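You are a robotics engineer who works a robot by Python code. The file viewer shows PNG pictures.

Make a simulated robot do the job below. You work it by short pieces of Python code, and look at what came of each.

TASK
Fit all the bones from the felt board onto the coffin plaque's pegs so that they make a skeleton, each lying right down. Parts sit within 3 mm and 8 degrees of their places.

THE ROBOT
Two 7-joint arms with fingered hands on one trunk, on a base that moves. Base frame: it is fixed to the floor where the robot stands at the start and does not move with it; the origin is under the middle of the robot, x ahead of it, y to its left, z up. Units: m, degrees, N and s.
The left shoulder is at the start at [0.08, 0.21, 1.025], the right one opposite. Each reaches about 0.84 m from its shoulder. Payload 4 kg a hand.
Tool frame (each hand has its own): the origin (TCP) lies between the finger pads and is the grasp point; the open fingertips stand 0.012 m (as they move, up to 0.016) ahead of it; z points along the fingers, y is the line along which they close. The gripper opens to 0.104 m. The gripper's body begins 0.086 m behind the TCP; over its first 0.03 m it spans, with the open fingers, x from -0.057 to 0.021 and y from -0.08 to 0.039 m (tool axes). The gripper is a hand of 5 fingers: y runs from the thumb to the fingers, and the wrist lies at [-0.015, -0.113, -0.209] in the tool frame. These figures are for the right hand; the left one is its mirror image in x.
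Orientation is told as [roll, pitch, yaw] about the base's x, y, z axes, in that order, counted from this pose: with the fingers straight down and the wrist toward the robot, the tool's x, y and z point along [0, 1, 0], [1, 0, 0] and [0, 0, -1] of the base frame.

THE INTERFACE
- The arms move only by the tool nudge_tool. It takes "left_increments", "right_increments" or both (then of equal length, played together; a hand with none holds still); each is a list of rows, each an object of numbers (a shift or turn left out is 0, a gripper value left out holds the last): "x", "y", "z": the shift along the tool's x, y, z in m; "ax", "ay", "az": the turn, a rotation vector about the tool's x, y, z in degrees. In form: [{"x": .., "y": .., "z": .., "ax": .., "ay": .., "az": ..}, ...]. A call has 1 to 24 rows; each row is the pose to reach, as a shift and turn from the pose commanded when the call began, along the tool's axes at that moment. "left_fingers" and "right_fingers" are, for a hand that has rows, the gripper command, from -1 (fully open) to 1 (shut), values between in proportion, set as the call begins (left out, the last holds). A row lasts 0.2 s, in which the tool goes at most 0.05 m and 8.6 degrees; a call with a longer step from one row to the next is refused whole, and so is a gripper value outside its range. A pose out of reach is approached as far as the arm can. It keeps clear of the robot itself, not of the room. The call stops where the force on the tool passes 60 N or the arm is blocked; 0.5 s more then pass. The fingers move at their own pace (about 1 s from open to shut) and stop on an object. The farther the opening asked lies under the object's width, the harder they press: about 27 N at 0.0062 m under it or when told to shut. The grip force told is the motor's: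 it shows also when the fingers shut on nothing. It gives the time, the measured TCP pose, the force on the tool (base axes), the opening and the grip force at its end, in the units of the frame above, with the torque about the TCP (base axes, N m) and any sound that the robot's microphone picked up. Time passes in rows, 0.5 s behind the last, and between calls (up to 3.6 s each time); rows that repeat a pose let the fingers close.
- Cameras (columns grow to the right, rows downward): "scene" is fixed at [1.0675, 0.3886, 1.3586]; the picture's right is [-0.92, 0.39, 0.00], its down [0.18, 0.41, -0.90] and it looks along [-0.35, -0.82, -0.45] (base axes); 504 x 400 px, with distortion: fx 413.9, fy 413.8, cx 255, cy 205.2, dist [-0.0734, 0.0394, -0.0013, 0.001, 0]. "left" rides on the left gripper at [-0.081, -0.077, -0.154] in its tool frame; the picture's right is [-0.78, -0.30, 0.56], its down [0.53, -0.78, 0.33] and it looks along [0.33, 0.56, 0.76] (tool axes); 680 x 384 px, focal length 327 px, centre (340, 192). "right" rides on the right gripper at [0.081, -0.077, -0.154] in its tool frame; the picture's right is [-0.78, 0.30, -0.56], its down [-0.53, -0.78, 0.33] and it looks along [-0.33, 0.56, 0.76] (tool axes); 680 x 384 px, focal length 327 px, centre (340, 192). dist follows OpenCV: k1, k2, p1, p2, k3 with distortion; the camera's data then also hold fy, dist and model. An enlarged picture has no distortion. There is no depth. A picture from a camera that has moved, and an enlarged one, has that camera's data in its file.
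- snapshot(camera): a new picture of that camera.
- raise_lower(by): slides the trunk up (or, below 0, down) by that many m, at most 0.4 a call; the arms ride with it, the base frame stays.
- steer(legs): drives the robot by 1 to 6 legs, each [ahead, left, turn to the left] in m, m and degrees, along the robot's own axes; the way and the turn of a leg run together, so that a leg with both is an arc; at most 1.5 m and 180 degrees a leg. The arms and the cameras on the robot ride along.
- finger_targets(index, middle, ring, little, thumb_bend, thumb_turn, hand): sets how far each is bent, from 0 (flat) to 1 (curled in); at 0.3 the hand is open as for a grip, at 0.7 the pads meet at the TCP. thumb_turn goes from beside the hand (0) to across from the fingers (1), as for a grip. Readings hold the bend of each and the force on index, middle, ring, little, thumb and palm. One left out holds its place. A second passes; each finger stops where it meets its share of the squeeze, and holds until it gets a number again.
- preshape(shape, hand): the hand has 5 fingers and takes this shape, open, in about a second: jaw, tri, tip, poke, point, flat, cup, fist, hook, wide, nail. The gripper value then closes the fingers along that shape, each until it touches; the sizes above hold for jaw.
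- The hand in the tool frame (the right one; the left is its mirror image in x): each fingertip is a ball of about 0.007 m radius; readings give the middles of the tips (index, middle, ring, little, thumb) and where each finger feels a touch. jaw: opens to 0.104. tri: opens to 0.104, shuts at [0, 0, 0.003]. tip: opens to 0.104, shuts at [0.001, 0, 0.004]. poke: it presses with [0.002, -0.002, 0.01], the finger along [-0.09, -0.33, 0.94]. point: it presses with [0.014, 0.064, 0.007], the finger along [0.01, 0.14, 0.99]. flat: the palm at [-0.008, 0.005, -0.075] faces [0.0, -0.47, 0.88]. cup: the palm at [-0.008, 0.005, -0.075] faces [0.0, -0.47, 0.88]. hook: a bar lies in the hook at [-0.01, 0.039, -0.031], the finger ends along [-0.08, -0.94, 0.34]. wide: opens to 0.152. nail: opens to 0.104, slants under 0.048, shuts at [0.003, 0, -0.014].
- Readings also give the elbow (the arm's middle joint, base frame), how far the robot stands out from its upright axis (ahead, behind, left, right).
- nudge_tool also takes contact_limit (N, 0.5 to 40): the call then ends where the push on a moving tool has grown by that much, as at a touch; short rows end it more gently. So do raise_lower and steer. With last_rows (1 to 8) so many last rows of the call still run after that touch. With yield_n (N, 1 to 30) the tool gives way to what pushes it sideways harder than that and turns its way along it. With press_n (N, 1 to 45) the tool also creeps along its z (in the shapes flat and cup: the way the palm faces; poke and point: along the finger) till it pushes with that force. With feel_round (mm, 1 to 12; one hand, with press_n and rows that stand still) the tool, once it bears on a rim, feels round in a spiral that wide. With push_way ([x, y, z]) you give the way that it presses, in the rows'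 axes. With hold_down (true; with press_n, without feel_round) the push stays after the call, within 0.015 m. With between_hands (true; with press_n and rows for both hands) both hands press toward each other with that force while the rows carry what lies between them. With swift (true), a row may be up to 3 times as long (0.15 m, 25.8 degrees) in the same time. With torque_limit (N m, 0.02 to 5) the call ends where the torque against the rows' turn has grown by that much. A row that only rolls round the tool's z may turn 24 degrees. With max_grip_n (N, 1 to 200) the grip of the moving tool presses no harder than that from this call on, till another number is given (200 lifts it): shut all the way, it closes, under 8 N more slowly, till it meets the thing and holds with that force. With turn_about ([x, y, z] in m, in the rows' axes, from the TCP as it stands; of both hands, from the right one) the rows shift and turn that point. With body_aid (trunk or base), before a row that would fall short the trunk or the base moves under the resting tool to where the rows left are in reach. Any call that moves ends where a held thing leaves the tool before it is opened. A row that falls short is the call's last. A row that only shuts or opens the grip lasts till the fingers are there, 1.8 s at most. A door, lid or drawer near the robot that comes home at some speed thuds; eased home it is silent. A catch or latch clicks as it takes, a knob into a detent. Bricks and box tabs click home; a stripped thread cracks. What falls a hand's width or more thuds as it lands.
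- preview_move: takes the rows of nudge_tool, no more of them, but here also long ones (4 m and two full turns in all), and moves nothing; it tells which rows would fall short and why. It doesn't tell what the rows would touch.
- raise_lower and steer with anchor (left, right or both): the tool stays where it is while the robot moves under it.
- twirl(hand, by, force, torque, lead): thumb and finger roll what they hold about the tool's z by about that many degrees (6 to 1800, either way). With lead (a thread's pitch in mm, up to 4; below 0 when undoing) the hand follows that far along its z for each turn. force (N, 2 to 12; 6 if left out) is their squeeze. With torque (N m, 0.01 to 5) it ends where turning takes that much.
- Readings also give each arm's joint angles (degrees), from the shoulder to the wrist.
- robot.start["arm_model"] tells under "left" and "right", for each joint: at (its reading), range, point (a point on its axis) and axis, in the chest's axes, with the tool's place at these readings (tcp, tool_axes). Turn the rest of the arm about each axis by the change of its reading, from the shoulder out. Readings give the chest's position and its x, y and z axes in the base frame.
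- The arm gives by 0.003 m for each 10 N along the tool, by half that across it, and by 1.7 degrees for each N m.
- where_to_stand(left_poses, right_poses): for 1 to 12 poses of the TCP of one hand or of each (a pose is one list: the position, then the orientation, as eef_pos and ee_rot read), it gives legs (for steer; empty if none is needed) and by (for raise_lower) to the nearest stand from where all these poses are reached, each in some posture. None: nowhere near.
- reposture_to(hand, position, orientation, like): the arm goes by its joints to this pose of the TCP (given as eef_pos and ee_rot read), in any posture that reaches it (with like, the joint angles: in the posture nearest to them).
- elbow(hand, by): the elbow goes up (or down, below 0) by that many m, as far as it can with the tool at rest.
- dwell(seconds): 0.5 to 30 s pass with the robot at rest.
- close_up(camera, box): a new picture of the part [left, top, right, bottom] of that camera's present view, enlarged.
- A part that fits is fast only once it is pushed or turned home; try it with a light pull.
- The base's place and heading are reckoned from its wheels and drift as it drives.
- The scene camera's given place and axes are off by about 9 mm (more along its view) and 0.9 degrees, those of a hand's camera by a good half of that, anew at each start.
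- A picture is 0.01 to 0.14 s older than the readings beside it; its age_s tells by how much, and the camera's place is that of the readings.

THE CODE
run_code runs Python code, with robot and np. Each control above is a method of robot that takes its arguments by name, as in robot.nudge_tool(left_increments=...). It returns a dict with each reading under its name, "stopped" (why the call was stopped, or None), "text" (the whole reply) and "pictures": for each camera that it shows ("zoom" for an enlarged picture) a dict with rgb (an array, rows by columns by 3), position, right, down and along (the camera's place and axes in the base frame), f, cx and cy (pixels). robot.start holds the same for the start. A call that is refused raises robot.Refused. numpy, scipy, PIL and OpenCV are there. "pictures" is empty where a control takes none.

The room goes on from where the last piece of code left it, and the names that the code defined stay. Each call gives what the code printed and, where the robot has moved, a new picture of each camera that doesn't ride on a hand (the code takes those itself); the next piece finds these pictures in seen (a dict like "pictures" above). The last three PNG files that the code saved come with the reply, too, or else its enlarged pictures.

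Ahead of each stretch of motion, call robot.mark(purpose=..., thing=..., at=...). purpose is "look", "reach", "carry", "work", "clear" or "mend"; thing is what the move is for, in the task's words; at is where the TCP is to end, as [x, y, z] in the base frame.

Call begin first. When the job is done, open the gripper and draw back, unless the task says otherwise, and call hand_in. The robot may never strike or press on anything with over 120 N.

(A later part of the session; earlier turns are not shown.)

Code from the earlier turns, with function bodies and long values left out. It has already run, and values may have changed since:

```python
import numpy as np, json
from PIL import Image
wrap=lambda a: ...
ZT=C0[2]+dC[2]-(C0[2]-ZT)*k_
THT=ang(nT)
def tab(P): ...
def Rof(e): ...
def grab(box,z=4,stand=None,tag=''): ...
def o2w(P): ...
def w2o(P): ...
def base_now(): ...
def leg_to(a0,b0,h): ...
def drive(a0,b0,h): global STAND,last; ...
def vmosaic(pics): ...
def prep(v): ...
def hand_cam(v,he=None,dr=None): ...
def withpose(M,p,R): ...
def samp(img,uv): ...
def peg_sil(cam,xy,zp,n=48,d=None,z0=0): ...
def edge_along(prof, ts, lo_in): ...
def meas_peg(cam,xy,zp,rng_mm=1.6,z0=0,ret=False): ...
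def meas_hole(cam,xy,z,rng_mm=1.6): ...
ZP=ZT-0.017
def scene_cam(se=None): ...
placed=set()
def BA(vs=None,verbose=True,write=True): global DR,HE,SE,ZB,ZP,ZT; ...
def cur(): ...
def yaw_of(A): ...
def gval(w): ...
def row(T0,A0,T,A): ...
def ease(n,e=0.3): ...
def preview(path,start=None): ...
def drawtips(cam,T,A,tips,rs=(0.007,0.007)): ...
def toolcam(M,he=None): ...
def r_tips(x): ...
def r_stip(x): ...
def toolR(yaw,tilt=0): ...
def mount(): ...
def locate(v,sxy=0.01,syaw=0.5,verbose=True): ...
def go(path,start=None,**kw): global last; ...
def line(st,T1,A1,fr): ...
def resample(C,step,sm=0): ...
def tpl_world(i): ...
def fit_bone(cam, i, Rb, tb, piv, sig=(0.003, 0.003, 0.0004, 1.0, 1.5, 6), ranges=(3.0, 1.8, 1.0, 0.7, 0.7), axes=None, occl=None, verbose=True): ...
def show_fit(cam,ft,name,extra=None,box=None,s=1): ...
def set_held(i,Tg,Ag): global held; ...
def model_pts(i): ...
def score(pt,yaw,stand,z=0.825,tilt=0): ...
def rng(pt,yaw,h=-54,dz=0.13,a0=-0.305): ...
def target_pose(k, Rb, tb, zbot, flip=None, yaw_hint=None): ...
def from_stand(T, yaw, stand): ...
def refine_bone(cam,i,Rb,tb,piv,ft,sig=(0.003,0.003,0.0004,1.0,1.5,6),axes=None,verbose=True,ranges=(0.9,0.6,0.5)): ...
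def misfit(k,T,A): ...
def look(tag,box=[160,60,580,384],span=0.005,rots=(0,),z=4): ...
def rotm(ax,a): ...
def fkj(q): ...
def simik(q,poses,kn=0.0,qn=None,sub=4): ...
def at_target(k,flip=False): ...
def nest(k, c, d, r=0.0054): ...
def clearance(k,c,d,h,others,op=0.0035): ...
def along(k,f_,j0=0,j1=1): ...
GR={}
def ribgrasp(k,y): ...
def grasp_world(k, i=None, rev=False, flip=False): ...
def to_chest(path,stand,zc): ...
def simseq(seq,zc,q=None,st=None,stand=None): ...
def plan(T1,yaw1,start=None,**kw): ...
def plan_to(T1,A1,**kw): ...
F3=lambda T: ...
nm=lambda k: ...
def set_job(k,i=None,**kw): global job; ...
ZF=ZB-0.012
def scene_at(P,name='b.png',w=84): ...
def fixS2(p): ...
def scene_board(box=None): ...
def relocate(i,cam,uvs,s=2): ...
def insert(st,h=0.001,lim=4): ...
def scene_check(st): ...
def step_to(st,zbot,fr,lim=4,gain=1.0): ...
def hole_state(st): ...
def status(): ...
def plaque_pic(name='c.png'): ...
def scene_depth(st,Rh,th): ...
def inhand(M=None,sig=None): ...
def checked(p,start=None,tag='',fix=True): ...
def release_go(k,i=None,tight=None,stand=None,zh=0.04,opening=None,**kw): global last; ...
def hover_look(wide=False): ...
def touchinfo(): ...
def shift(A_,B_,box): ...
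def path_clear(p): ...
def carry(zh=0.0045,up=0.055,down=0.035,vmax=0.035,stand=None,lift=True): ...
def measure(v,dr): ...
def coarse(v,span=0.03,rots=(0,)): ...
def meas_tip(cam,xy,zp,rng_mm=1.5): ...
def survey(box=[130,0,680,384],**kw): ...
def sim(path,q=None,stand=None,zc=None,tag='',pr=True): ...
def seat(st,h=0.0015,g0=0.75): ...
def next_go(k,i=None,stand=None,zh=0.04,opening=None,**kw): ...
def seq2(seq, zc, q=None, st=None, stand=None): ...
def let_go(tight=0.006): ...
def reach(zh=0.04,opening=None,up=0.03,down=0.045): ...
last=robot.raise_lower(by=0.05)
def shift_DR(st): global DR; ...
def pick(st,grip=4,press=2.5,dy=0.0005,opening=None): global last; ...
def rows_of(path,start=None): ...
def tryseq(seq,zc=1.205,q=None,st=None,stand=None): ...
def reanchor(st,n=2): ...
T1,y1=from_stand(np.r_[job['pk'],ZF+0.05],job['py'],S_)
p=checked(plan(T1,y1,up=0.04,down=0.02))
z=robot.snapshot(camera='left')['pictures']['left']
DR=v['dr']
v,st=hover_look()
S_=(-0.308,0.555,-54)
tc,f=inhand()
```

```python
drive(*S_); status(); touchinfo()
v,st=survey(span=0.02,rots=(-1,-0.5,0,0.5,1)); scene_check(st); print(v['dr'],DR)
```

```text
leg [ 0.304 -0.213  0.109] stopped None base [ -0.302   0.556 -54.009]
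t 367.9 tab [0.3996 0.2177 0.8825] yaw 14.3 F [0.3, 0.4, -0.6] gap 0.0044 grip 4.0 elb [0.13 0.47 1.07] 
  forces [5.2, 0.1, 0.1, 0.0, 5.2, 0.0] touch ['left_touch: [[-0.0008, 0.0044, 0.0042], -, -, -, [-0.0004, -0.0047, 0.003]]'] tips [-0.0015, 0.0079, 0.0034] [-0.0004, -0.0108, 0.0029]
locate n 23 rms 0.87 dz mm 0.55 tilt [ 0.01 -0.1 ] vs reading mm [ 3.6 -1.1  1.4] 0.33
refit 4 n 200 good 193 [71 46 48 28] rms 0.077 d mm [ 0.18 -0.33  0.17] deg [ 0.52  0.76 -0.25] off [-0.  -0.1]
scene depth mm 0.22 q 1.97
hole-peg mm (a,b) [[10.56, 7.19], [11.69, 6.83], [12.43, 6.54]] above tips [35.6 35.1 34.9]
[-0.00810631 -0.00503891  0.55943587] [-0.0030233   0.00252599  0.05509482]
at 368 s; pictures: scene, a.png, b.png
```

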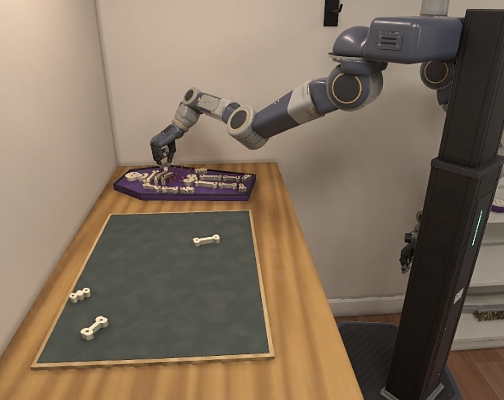

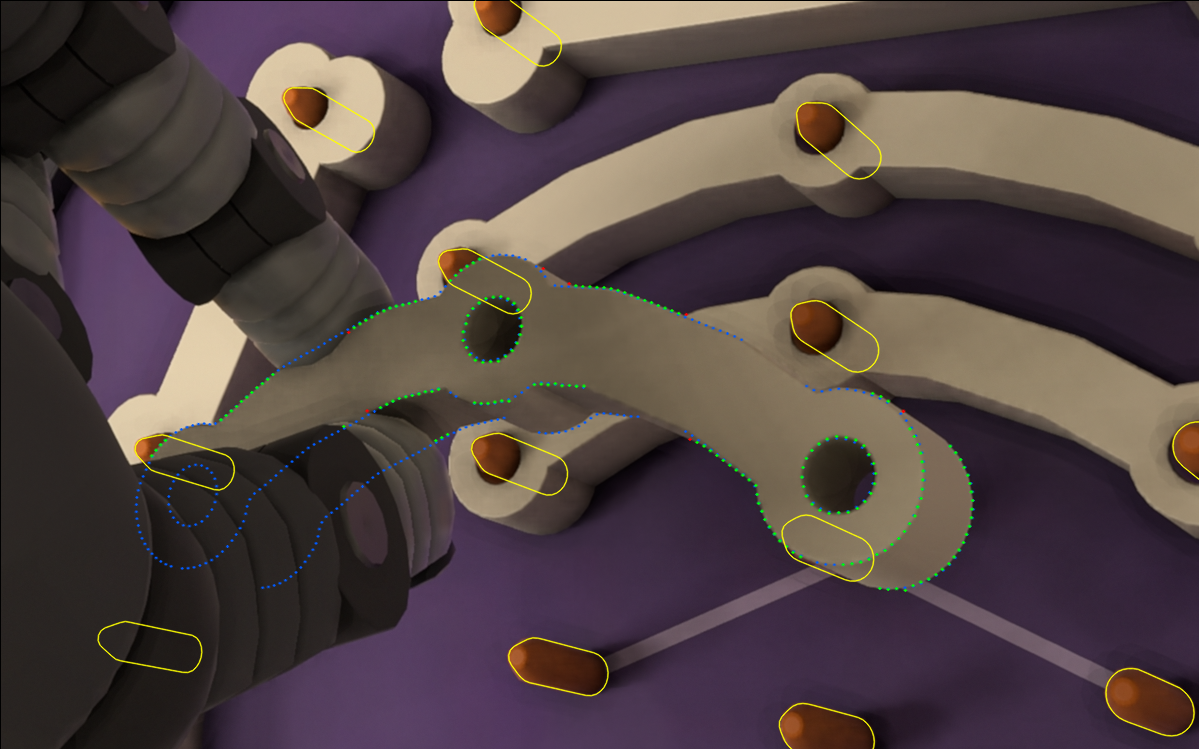

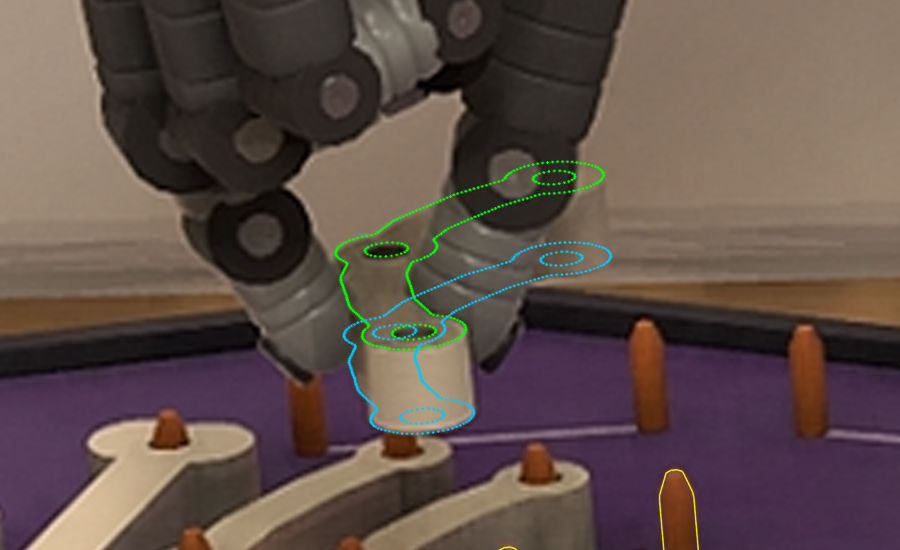

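```python
DR=v['dr']
def approach(st,z=0.0025):
    Tp,Ap,_=target_pose(job['k'],held['R'],held['t'],ZT+z,flip=held['flip'])
    go(line(st,Tp,Ap,[(.45,.15),(.85,.45),(1,.75),(1,.93),(1,1)]),start=st)
    if last['stopped']: raise RuntimeError('stopped')
    v,st=survey(); scene_check(st); return v,st
v,st=approach(st,0.003)
print([ (h,clearance('rib3',*GR['rib3'],h,placed,op=0.0)) for h in (0.003,0.005,0.007,0.009)])
```

```text
t 369.2 tab [0.3909 0.2118 0.851 ] yaw 13.3 F [0.5, -0.8, -0.3] gap 0.0044 grip 4.2 elb [0.13 0.47 1.06] 
locate n 9 rms 1.03 dz mm 1.13 tilt [ 0.02 -0.05] vs reading mm [ 0.8 -1.2  0.5] -0.11
refit 4 n 233 good 227 [107  46  48  26] rms 0.078 d mm [ 0.19 -0.37  0.18] deg [ 0.73  0.87 -0.31] off [ 0.02 -0.1 ]
scene depth mm 0.08 q 2.01
hole-peg mm (a,b) [[-0.43, 0.37], [-0.13, -0.16], [-0.07, 0.04]] above tips [3.1 2.8 2.7]
[(0.003, (np.float64(-1.2), 'bone rib2')), (0.005, (np.float64(0.3), 'bone rib2')), (0.007, (np.float64(1.7), 'bone rib2')), (0.009, (np.float64(3.3), 'bone rib2'))]
at 369 s; pictures: scene, a.png, b.png
```

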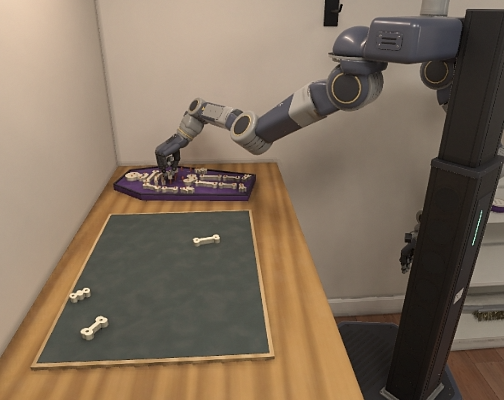

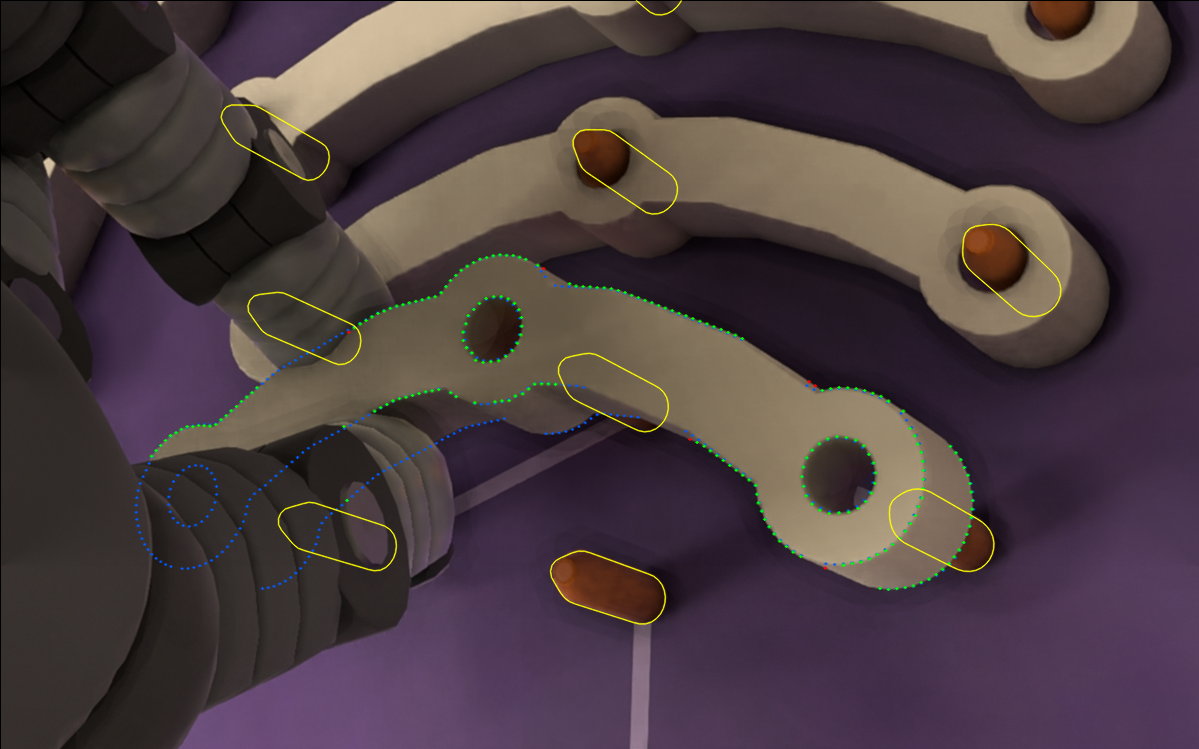

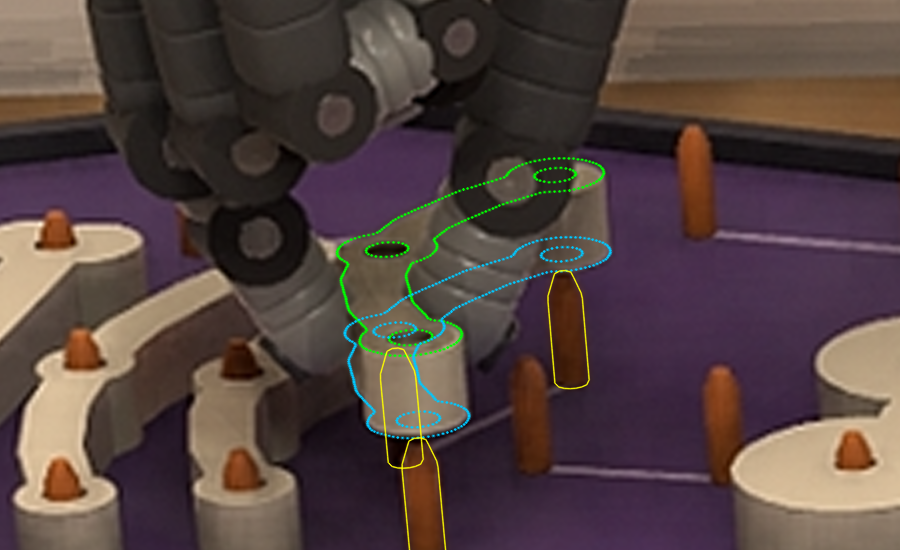

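```python
v,st=seat(st,h=0.0085); scene_check(st); touchinfo()
```

```text
t 370.2 tab [0.3901 0.2116 0.8486] yaw 13.3 F [-0.7, 0.4, 0.1] gap 0.0044 grip 4.0 elb [0.13 0.47 1.05] 
locate n 12 rms 0.98 dz mm 0.96 tilt [ 0.01 -0.08] vs reading mm [ 1.1 -1.4  1. ] -0.16
refit 4 n 240 good 233 [110  48  48  27] rms 0.078 d mm [ 0.17 -0.38  0.17] deg [ 0.75  0.86 -0.31] off [ 0.02 -0.1 ]
scene depth mm 0.07 q 2.03
hole-peg mm (a,b) [[-0.84, -0.07], [-0.59, -0.61], [-0.57, -0.38]] above tips [1.  1.1 1.3]
err mm [-0.67 -0.26  0.71] deg [ 0.22 -0.15 -0.21]
t 371.5 tab [0.3913 0.2099 0.8394] yaw 12.7 F [0.1, -0.3, -0.4] gap 0.0045 grip 4.3 elb [0.12 0.47 1.05] 
locate n 18 rms 0.79 dz mm -0.11 tilt [-0.03 -0.05] vs reading mm [ 1.4 -0.2  0.3] -0.07
refit 4 n 239 good 229 [114  49  45  21] rms 0.078 d mm [ 0.21 -0.5   0.13] deg [ 0.64  1.5  -0.14] off [ 0.03 -0.09]
scene depth mm 0.22 q 2.16
hole-peg mm (a,b) [[0.21, -0.32], [0.07, -0.94], [-0.23, -0.47]] above tips [-8.6 -9.  -9.2]
err mm [ 0.34 -0.75 -0.34] deg [ 0.26 -0.03  0.31]
  forces [5.1, 0.0, 0.0, 0.0, 5.1, 0.0] touch ['left_touch: [[-0.0011, 0.0027, 0.0052], -, -, -, [0.0007, -0.0044, 0.0027]]'] tips [-0.0015, 0.0079, 0.0034] [-0.0004, -0.0108, 0.0029]
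at 371 s; pictures: scene, a.png, b.png
```

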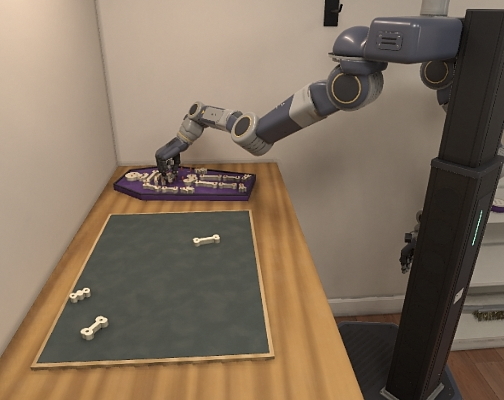

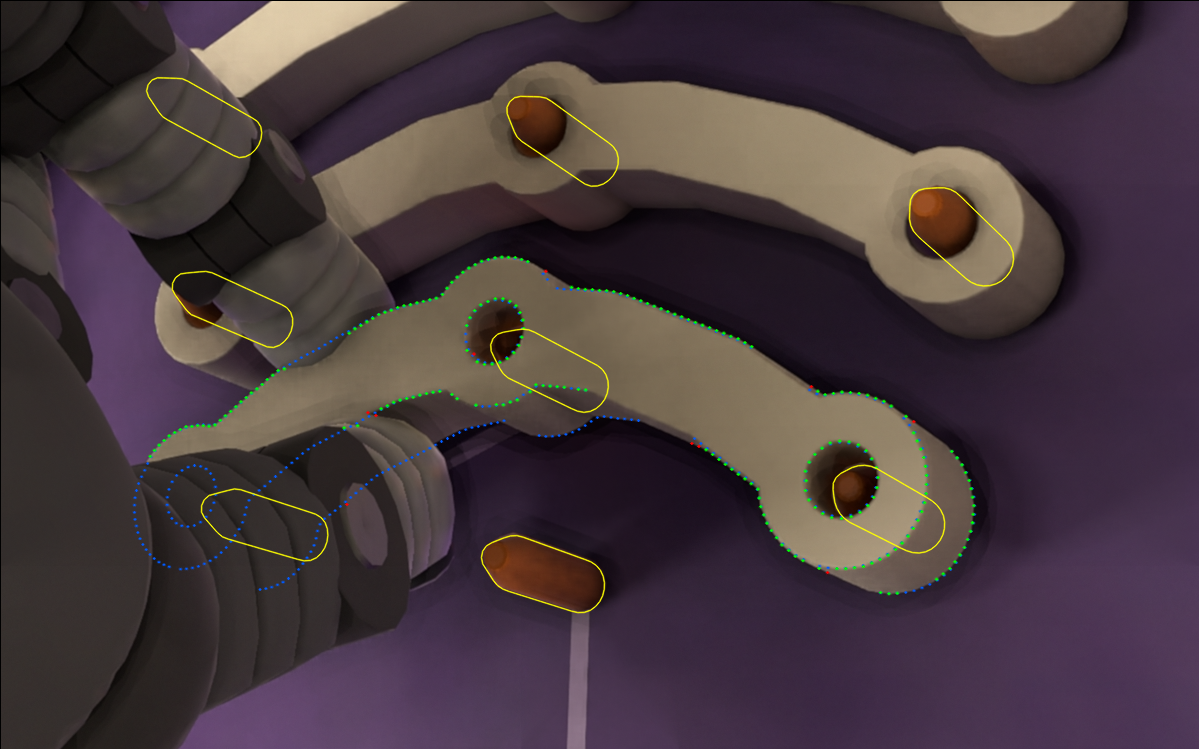

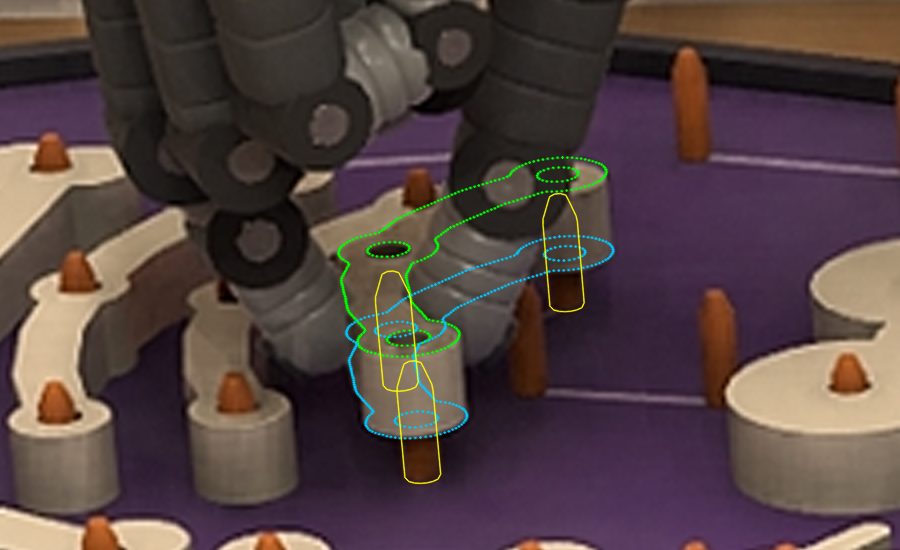

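```python
let_go(0.005)
scene_at(np.r_[job['pl'],ZP+0.012],'b.png',w=70)
for s in [(-0.305,0.44,-54),(-0.305,0.43,-52),(-0.303,0.45,-56)]:
    r,t_=tryseq([('spine',dict(flip=True),0.76,s),('uarmR',dict(flip=True),None,None),('farmR',dict(flip=True),0.64,0.43)]); print(s); print(t_)
```

```text
t 373.4 tab [0.3922 0.2117 0.8499] yaw 12.8 F [0.3, -0.4, 0.2] gap 0.0154 grip 0.1 elb [0.12 0.47 1.06] 
(-0.305, 0.44, -54)
spine pick pre   n15 err 0/0 elbclr 0.191 elb b 0.47 minmarg 23 j4 q [71, 67, -33, 25, 64, -69, -65]
spine pick -54 @0.76 n3 err 0/0 elbclr 0.259 elb b 0.90 minmarg 12 j4 q [68, 66, -32, 14, 66, -63, -73]
   place pre     n12 err 0/0 elbclr 0.227 elb b 0.80 minmarg 15 j4 q [47, 61, -41, 43, 70, -82, -70]
   place -102 @0.44 n3 err 0/0 elbclr 0.223 elb b 0.48 minmarg 34 j6 q [45, 58, -41, 37, 70, -77, -76]
uarmR pick -76 @0.44 n16 err 0/0 elbclr 0.124 elb b 0.48 minmarg 0 j1 q [107, 28, -29, 80, 53, -107, -88]
   place -83 @0.44 n18 err 0/0 elbclr 0.126 elb b 0.39 minmarg 0 j1 q [28, 68, -31, 14, 62, -58, -63]
farmR pick pre   n18 err 0/0 elbclr 0.178 elb b 0.40 minmarg 14 j1 q [93, 58, -22, 39, 51, -74, -59]
farmR pick -31 @0.64 n3 err 0/0 elbclr 0.215 elb b 0.86 minmarg 14 j1 q [92, 57, -22, 32, 52, -68, -65]
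   place pre     n18 err 0/0 elbclr 0.174 elb b 0.62 minmarg 15 j1 q [34, 64, -36, 34, 68, -79, -71]
   place -107 @0.43 n3 err 0/0 elbclr 0.241 elb b 0.41 minmarg 25 j4 q [32, 62, -36, 27, 68, -73, -77]

(-0.305, 0.43, -52)
spine pick pre   n15 err 0/0 elbclr 0.191 elb b 0.47 minmarg 23 j4 q [71, 67, -33, 25, 64, -69, -65]
spine pick -54 @0.76 n3 err 0/0 elbclr 0.259 elb b 0.90 minmarg 12 j4 q [68, 66, -32, 14, 66, -63, -73]
   place pre     n12 err 0/0 elbclr 0.225 elb b 0.80 minmarg 15 j4 q [45, 61, -41, 43, 71, -82, -70]
   place -102 @0.43 n3 err 0/0 elbclr 0.225 elb b 0.48 minmarg 34 j6 q [44, 58, -41, 36, 71, -77, -76]
uarmR pick -76 @0.43 n16 err 0/0 elbclr 0.128 elb b 0.48 minmarg 0 j1 q [107, 30, -32, 79, 55, -106, -88]
   place -83 @0.43 n18 err 0/0 elbclr 0.130 elb b 0.39 minmarg 0 j1 q [27, 68, -32, 13, 65, -58, -63]
farmR pick pre   n18 err 0/0 elbclr 0.178 elb b 0.40 minmarg 13 j1 q [94, 59, -24, 39, 52, -74, -59]
farmR pick -31 @0.64 n3 err 0/0 elbclr 0.216 elb b 0.86 minmarg 13 j1 q [92, 57, -23, 32, 53, -68, -65]
   place pre     n18 err 0/0 elbclr 0.175 elb b 0.63 minmarg 14 j1 q [35, 64, -38, 34, 69, -78, -71]
   place -107 @0.43 n3 err 0/0 elbclr 0.242 elb b 0.41 minmarg 25 j4 q [33, 62, -37, 27, 70, -73, -77]

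(-0.303, 0.45, -56)
spine pick pre   n15 err 0/0 elbclr 0.191 elb b 0.47 minmarg 23 j4 q [71, 67, -33, 25, 64, -69, -65]
spine pick -54 @0.76 n3 err 0/0 elbclr 0.259 elb b 0.90 minmarg 12 j4 q [68, 66, -32, 14, 66, -63, -73]
   place pre     n11 err 0/0 elbclr 0.226 elb b 0.81 minmarg 16 j4 q [49, 60, -40, 44, 70, -82, -69]
   place -102 @0.45 n3 err 0/0 elbclr 0.220 elb b 0.48 minmarg 34 j6 q [47, 57, -41, 38, 70, -77, -75]
uarmR pick -76 @0.45 n16 err 0/0 elbclr 0.121 elb b 0.48 minmarg 0 j1 q [107, 27, -25, 81, 51, -109, -89]
   place -83 @0.45 n18 err 0/0 elbclr 0.123 elb b 0.40 minmarg 0 j1 q [30, 67, -29, 16, 60, -58, -62]
farmR pick pre   n18 err 0/0 elbclr 0.178 elb b 0.40 minmarg 14 j1 q [93, 58, -20, 39, 49, -75, -60]
farmR pick -31 @0.64 n3 err 0/0 elbclr 0.214 elb b 0.85 minmarg 15 j1 q [91, 57, -19, 32, 50, -69, -65]
   place pre     n18 err 0/0 elbclr 0.172 elb b 0.62 minmarg 15 j1 q [34, 64, -34, 34, 66, -79, -71]
   place -107 @0.43 n3 err 0/0 elbclr 0.239 elb b 0.41 minmarg 25 j4 q [32, 62, -34, 27, 67, -74, -77]
at 373 s; pictures: scene, b.png
```

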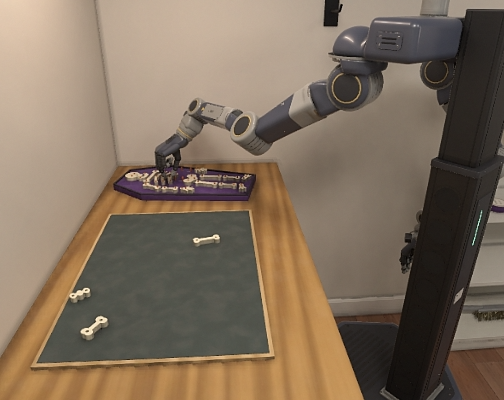

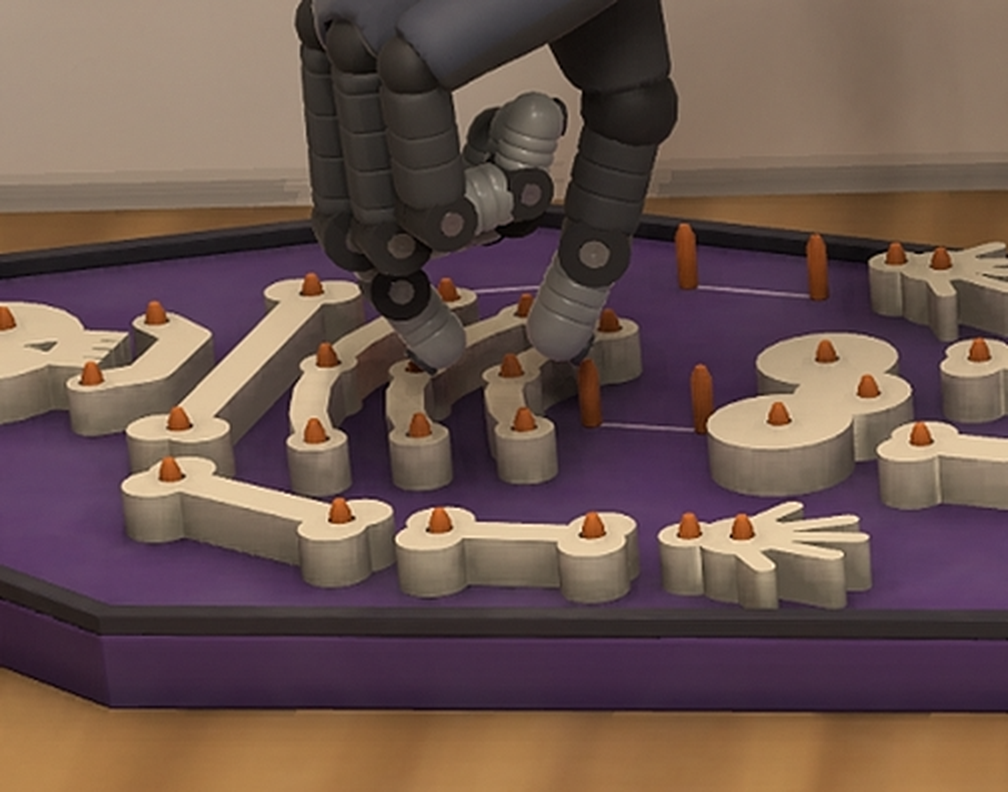

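```python
def slide_reach(S_,zh=0.05,opening=None):
    T1,y1=from_stand(np.r_[job['pk'],ZF+zh],job['py'],S_)
    p=checked(plan(T1,y1,up=0.035,down=0.01))
    robot.mark(purpose='reach',thing=nm(job['k']),at=F3(np.r_[job['pk'],ZF+0.012])); go(p,left_fingers=gval(opening or job['w']+0.014))
    if last['stopped']: raise RuntimeError('stopped')
    drive(*S_); status()
    v,st=look('over '+job['k'],box=[130,0,680,384],span=0.02,rots=(0,)); print(v['dr'],DR)
    z=robot.snapshot(camera='left')['pictures']['left']; Image.fromarray(z['rgb']).resize((1360,768),Image.LANCZOS).save('a.png'); print(last['left_joint angles'])
    return v,st
set_job('spine',flip=True)
v,st=slide_reach((-0.302,0.79,-56),zh=0.055)
```

```text
job spine 19 pick [0.524 0.813] -54 place [0.367 0.198] -102 w 14.0
                 n14 err 0/0 elbclr 0.185 elb b 0.47 minmarg 27 j4 q [72, 64, -35, 29, 64, -68, -61]
aim fix mm [ 0.1  1.2 -2.7]
t 376.5 tab [0.5229 0.6111 0.8666] yaw -51.5 F [0.5, -0.1, -0.8] gap 0.0294 grip 0.1 elb [0.16 0.71 1.06] 
leg [-0.195  0.138 -2.495] stopped None base [ -0.305   0.782 -56.205]
t 378.9 tab [0.5225 0.7988 0.865 ] yaw -54.6 F [-0.6, 0.5, -0.7] gap 0.0294 grip 0.0 elb [0.17 0.91 1.06] 
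locate n 1 rms 0.0 dz mm -0.0 tilt [0. 0.] vs reading mm [2.8 4.1 0.9] -0.17
[-0.00475162 -0.00151495  0.55347966] [-0.00810631 -0.00503891  0.55943587]
[71.7, 64.4, -33.5, 29.0, 62.8, -68.0, -61.4]
at 379 s; pictures: scene, a.png
```

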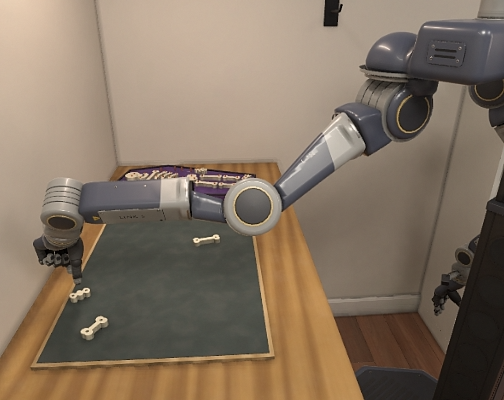

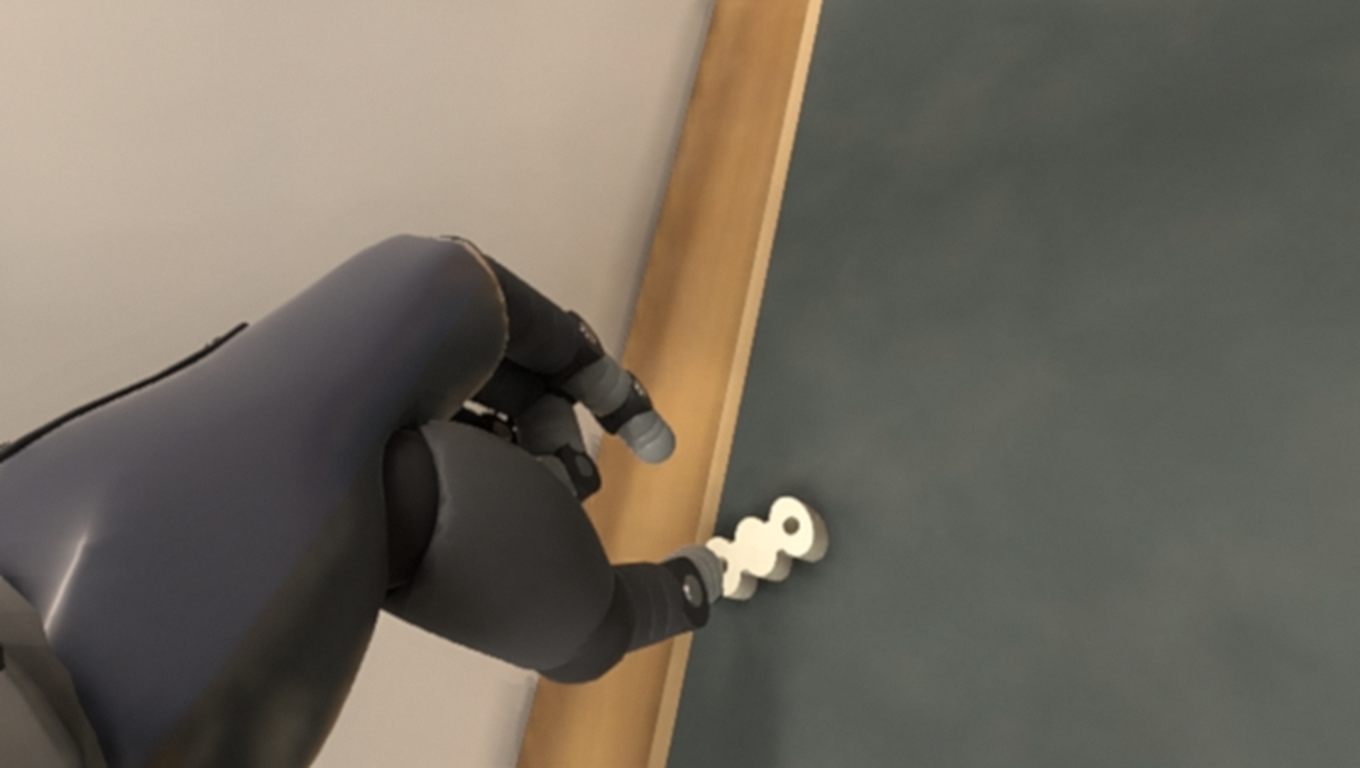

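```python
DR=v['dr']; job['box']=[285,185,425,305]
v,st=hover_look()
Ag=toolR(job['py']); checked(line(st,np.r_[job['pk'],ZF+0.010],Ag,[(.6,.2),(1,.6),(1,1)]),start=st,fix=False)
Image.open('d.png').save('a.png')
tc,f=pick(st); print(last['left_joint angles'])
```

```text
refit 19 n 218 good 213 [49 67 35 62] rms 0.082 d mm [ 0.09 -0.25 -0.02] deg [-0.03 -0.01 -0.19] off [-0.06 -0.09]
to go (tool mm) [ 5.1 -9.3 43.5]
                 n3 err 0/0 elbclr 0.246 elb b 0.91 minmarg 18 j4 q [70, 64, -32, 20, 64, -63, -69]
t 380.5 tab [0.5254 0.8119 0.8227] yaw -54.1 F [-0.3, -1.0, 0.2] gap 0.0294 grip 0.0 elb [0.17 0.91 1.05] 
t 381.5 tab [0.5255 0.8124 0.8214] yaw -54.1 F [-0.7, 0.5, 1.6] gap 0.0294 grip 0.1 elb [0.17 0.91 1.06] 
  forces [0.0, 0.0, 0.0, 0.0, 2.4, 0.1] touch ['left_touch: [-, -, -, -, [-0.0033, -0.0245, 0.012]]'] tips [0.0002, 0.0209, 0.0042] [-0.0003, -0.0214, 0.0032]
t 383.2 tab [0.5253 0.8127 0.8217] yaw -54.1 F [0.0, 1.0, 1.6] gap 0.0111 grip 4.2 elb [0.17 0.91 1.06] 
  forces [3.9, 0.1, 0.1, 0.1, 5.5, 0.0] touch ['left_touch: [[-0.0012, 0.006, 0.0039], -, -, -, [-0.0011, -0.0134, 0.0057]]'] tips [-0.0009, 0.0099, 0.0043] [0.0006, -0.0154, 0.0026]
refit 19 n 204 good 201 [50 56 48 47] rms 0.064 d mm [ 0.04 -2.08  0.06] deg [-1.01  0.19  1.74] off [-0.06 -0.09]
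[70.1, 63.5, -31.6, 20.9, 63.8, -63.3, -68.3]
at 383 s; pictures: scene, a.png, d.png
```

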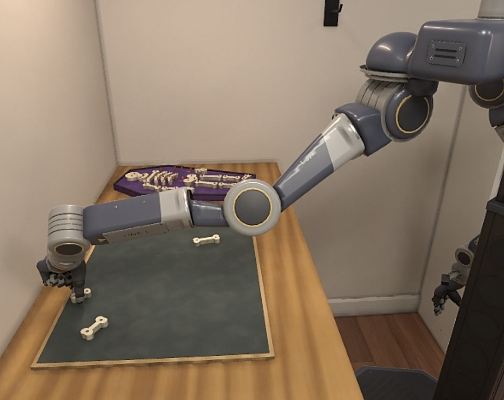

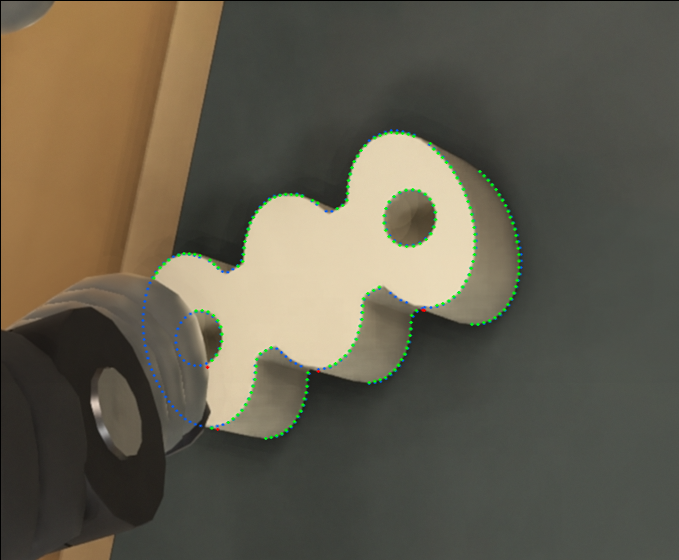

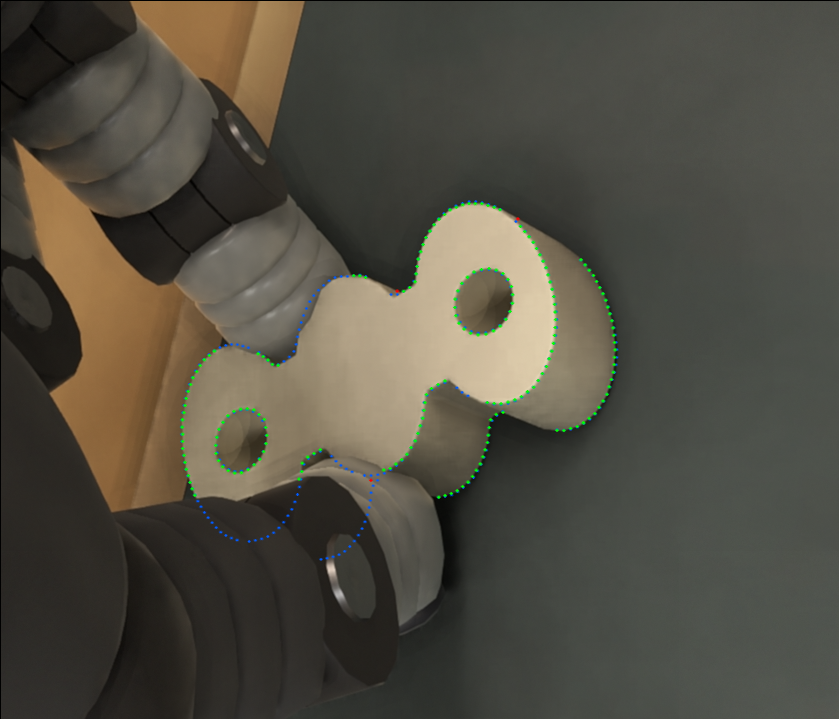

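```python
S_=(-0.307,0.435,-53)
carry(stand=S_,vmax=0.03); touchinfo()
tc,f=inhand(); show_fit(tc,f,'d.png')
if f['good'].sum()<120 or np.abs(np.degrees(f['x'][3:5])).max()>3: raise RuntimeError('shifted')
drive(*S_); status(); touchinfo()
v,st=survey(span=0.02,rots=(-1,-0.5,0,0.5,1)); scene_check(st); print(v['dr'],DR)
```

```text
n18 err 0/0 elbclr 0.220 elb b 0.80 minmarg 19 j4 q [46, 61, -40, 43, 70, -81, -69]
aim fix mm [ 1.5 -0.4 -0. ]
t 387.3 tab [0.3534 0.5073 0.8835] yaw -104.9 F [-1.3, 0.5, 0.2] gap 0.009 grip 4.2 elb [0.17 0.81 1.04] 
  forces [4.1, 0.1, 0.0, 0.0, 4.0, 0.0] touch ['left_touch: [[-0.0009, 0.0067, 0.0039], -, -, -, [-0.0006, -0.0096, 0.0031]]'] tips [-0.0017, 0.0111, 0.0039] [-0.0014, -0.0147, 0.0035]
refit 19 n 190 good 186 [46 45 48 47] rms 0.066 d mm [-0.72 -1.58  0.14] deg [ 0.37 -0.21  0.07] off [-0.11 -0.07]
leg [ 0.284 -0.207  3.311] stopped None base [ -0.313   0.44  -53.611]
t 390.2 tab [0.3572 0.1935 0.8844] yaw -102.5 F [0.8, -0.3, 0.6] gap 0.0107 grip 4.0 elb [0.15 0.48 1.04] 
  forces [4.3, 0.0, 0.0, 0.0, 4.2, 0.0] touch ['left_touch: [[-0.001, 0.0064, 0.0042], -, -, -, [-0.0004, -0.0108, 0.0026]]'] tips [-0.0017, 0.0106, 0.0043] [0.0009, -0.0158, 0.003]
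locate n 15 rms 1.25 dz mm 1.5 tilt [0.12 0.06] vs reading mm [ 1.2 -3.7  0.1] 0.44
refit 19 n 182 good 176 [43 38 48 47] rms 0.073 d mm [-0.47 -2.07  0.06] deg [ 1.27 -0.08  1.8 ] off [-0.08 -0.08]
scene depth mm -0.06 q 1.85
hole-peg mm (a,b) [[-7.13, -5.34], [-7.05, -4.62]] above tips [36.1 36.1]
[-0.01031062 -0.01128886  1.02280013] [-0.00475162 -0.00151495  0.55347966]
at 390 s; pictures: scene, d.png, a.png, b.png
```

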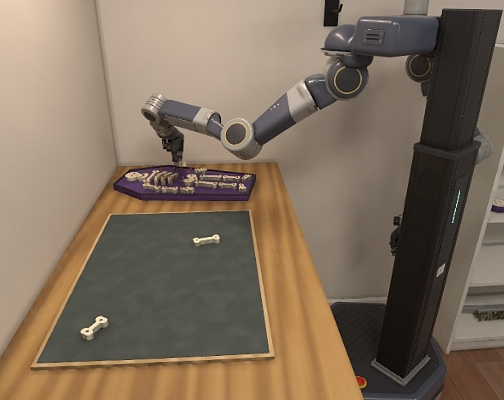

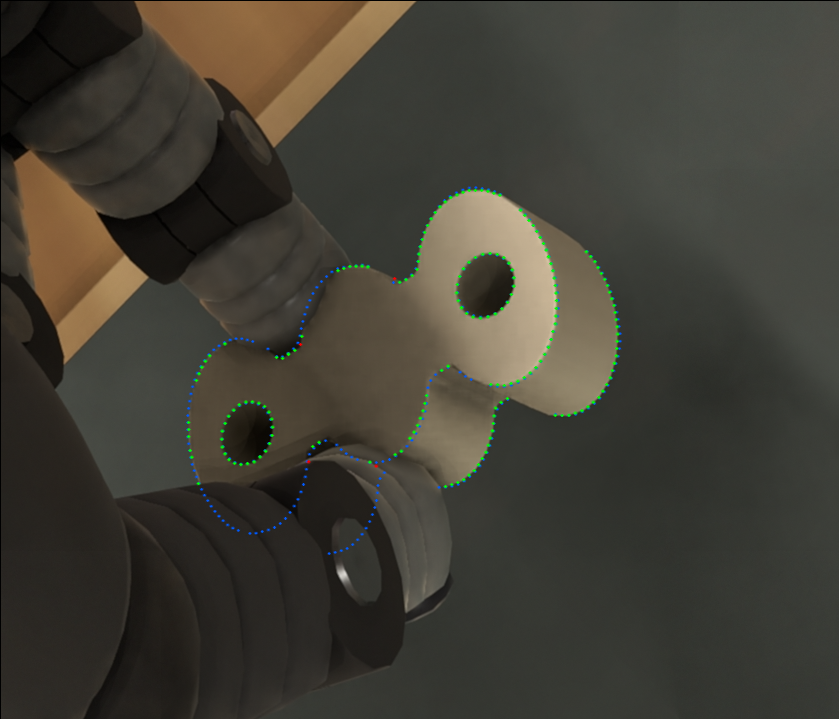

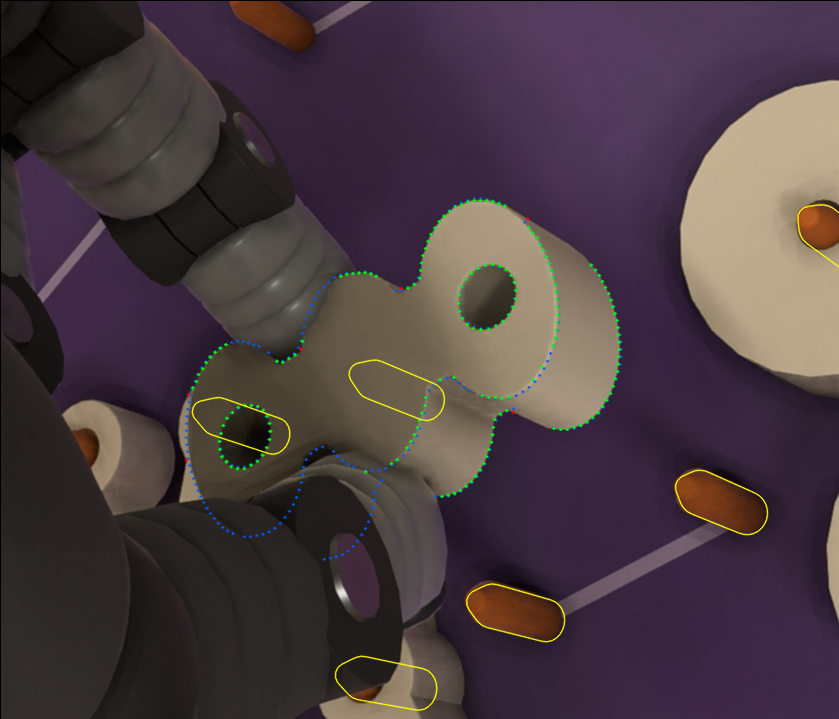

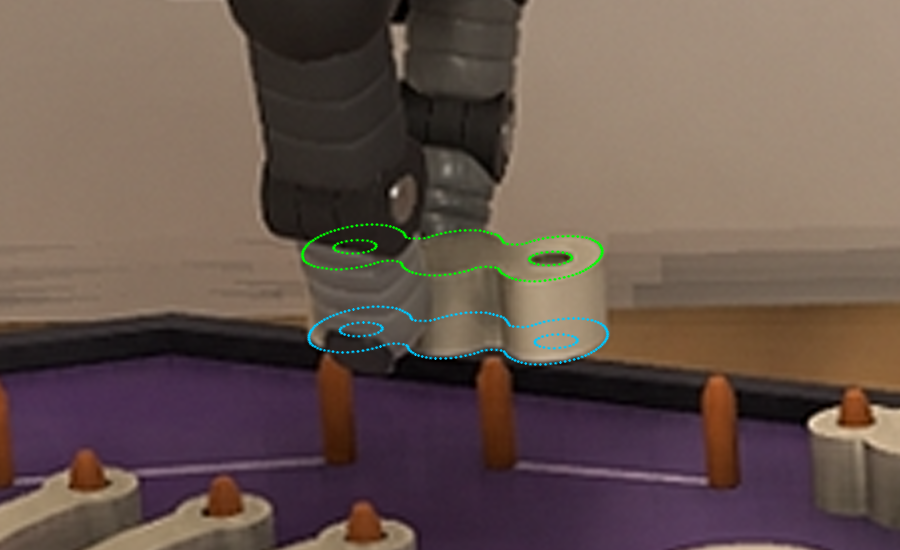

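```python
DR=v['dr']
v,st=approach(st,0.003)
v,st=seat(st,h=0.004); scene_check(st); touchinfo()
```

```text
t 391.4 tab [0.367  0.1964 0.8511] yaw -100.5 F [0.0, -0.7, 0.8] gap 0.0107 grip 4.0 elb [0.15 0.47 1.04] 
locate n 19 rms 0.96 dz mm 0.47 tilt [ 0.05 -0.08] vs reading mm [ 0.2 -0.2  1.2] -0.07
refit 19 n 176 good 165 [33 39 48 45] rms 0.072 d mm [-0.45 -2.06  0.04] deg [0.93 0.05 1.78] off [-0.06 -0.08]
scene depth mm 0.15 q 2.0
hole-peg mm (a,b) [[0.59, 0.42], [0.5, 0.44]] above tips [3.8 3.7]
t 392.3 tab [0.3677 0.1954 0.8483] yaw -100.5 F [-0.2, 0.3, 0.2] gap 0.0107 grip 4.3 elb [0.15 0.48 1.04] 
locate n 16 rms 1.04 dz mm 0.76 tilt [ 0.06 -0.05] vs reading mm [-1.1  0.6 -0.5] -0.1
refit 19 n 179 good 175 [35 44 48 48] rms 0.069 d mm [-0.48 -2.06  0.04] deg [ 0.94 -0.06  1.83] off [-0.07 -0.08]
scene depth mm 0.23 q 2.1
hole-peg mm (a,b) [[-0.25, -0.1], [-0.33, -0.05]] above tips [-0.8 -0.7]
err mm [-0.23 -0.1  -1.05] deg [-0.01 -0.1   0.02]
t 393.6 tab [0.3676 0.195  0.8352] yaw -100.6 F [-0.2, -0.3, -0.2] gap 0.0107 grip 4.0 elb [0.15 0.47 1.03] 
locate n 16 rms 0.97 dz mm 0.77 tilt [ 0.07 -0.02] vs reading mm [-0.8  0.1  1.1] -0.02
refit 19 n 203 good 196 [60 46 48 42] rms 0.072 d mm [-0.46 -2.12  0.06] deg [0.96 0.02 1.93] off [-0.08 -0.08]
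scene depth mm 0.01 q 1.97
hole-peg mm (a,b) [[0.17, -0.89], [0.11, -0.79]] above tips [-12.2 -12.4]
err mm [ 0.02 -0.91  0.75] deg [0.03 0.3  0.09]
  forces [4.4, 0.0, 0.0, 0.1, 4.2, 0.0] touch ['left_touch: [[-0.001, 0.0062, 0.0052], -, -, -, [-0.0006, -0.0117, 0.0035]]'] tips [-0.0017, 0.0106, 0.0043] [0.0009, -0.0158, 0.003]
at 394 s; pictures: scene, a.png, b.png
```

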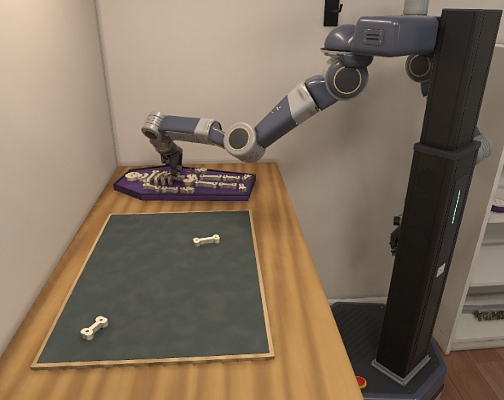

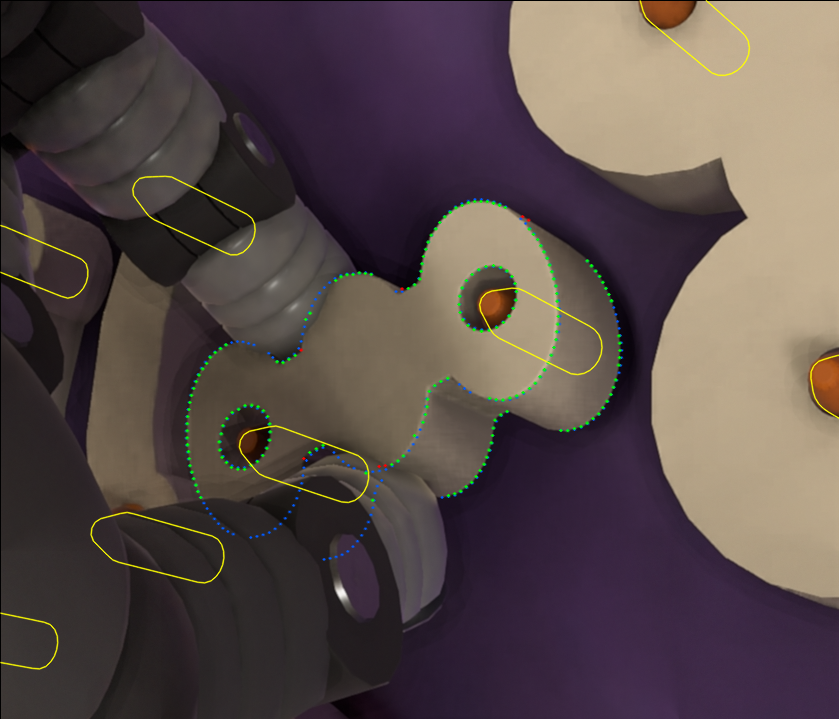

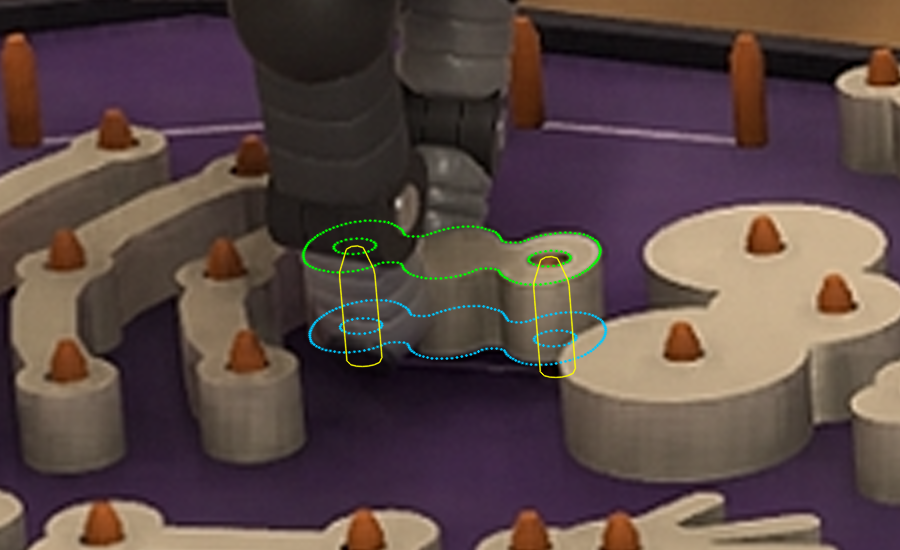

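```python
DR=v['dr']; print(base_now(),last['left_joint angles'])
r,t_=tryseq([('uarmR',dict(flip=True),None,None)]); print(t_)
pk,py,pl,ly,w=grasp_world('uarmR',flip=True); T0,A0_=cur(); s1=(T0+[0,0,0.016],A0_)
p=[s1]+plan(np.r_[pk,ZF+0.04],py,up=0.04,down=0.045,start=s1)+[(np.r_[pk,ZF+0.011],toolR(py)),(np.r_[pk,ZF+0.04],toolR(py))]
p+=plan(np.r_[pl,ZP+0.04],ly,up=0.03,down=0.03,start=p[-1])+[(np.r_[pl,ZP+0.012],toolR(ly))]
sub=p[(len(p)-1)%2::2]; print(len(p),robot.preview_move(left_increments=rows_of(sub))['text'][:400])
```

```text
[ -0.3114846    0.43299105 -53.21955527] [44.8, 57.8, -38.5, 37.2, 69.4, -76.3, -75.6]
uarmR pick -76 @0.43 n16 err 0/0 elbclr 0.130 elb b 0.47 minmarg 0 j1 q [107, 30, -31, 78, 55, -106, -88]
   place -83 @0.43 n18 err 0/0 elbclr 0.132 elb b 0.38 minmarg 0 j1 q [27, 70, -31, 9, 65, -57, -66]

36 every row is in reach
left fingertips at the last pose, as now bent (base frame): [[0.784, -1.035, 0.826], [0.797, -1.022, 0.885], [0.814, -1.023, 0.892], [0.825, -1.026, 0.898], [0.791, -1.01, 0.827]]
at 394 s; pictures: scene
```

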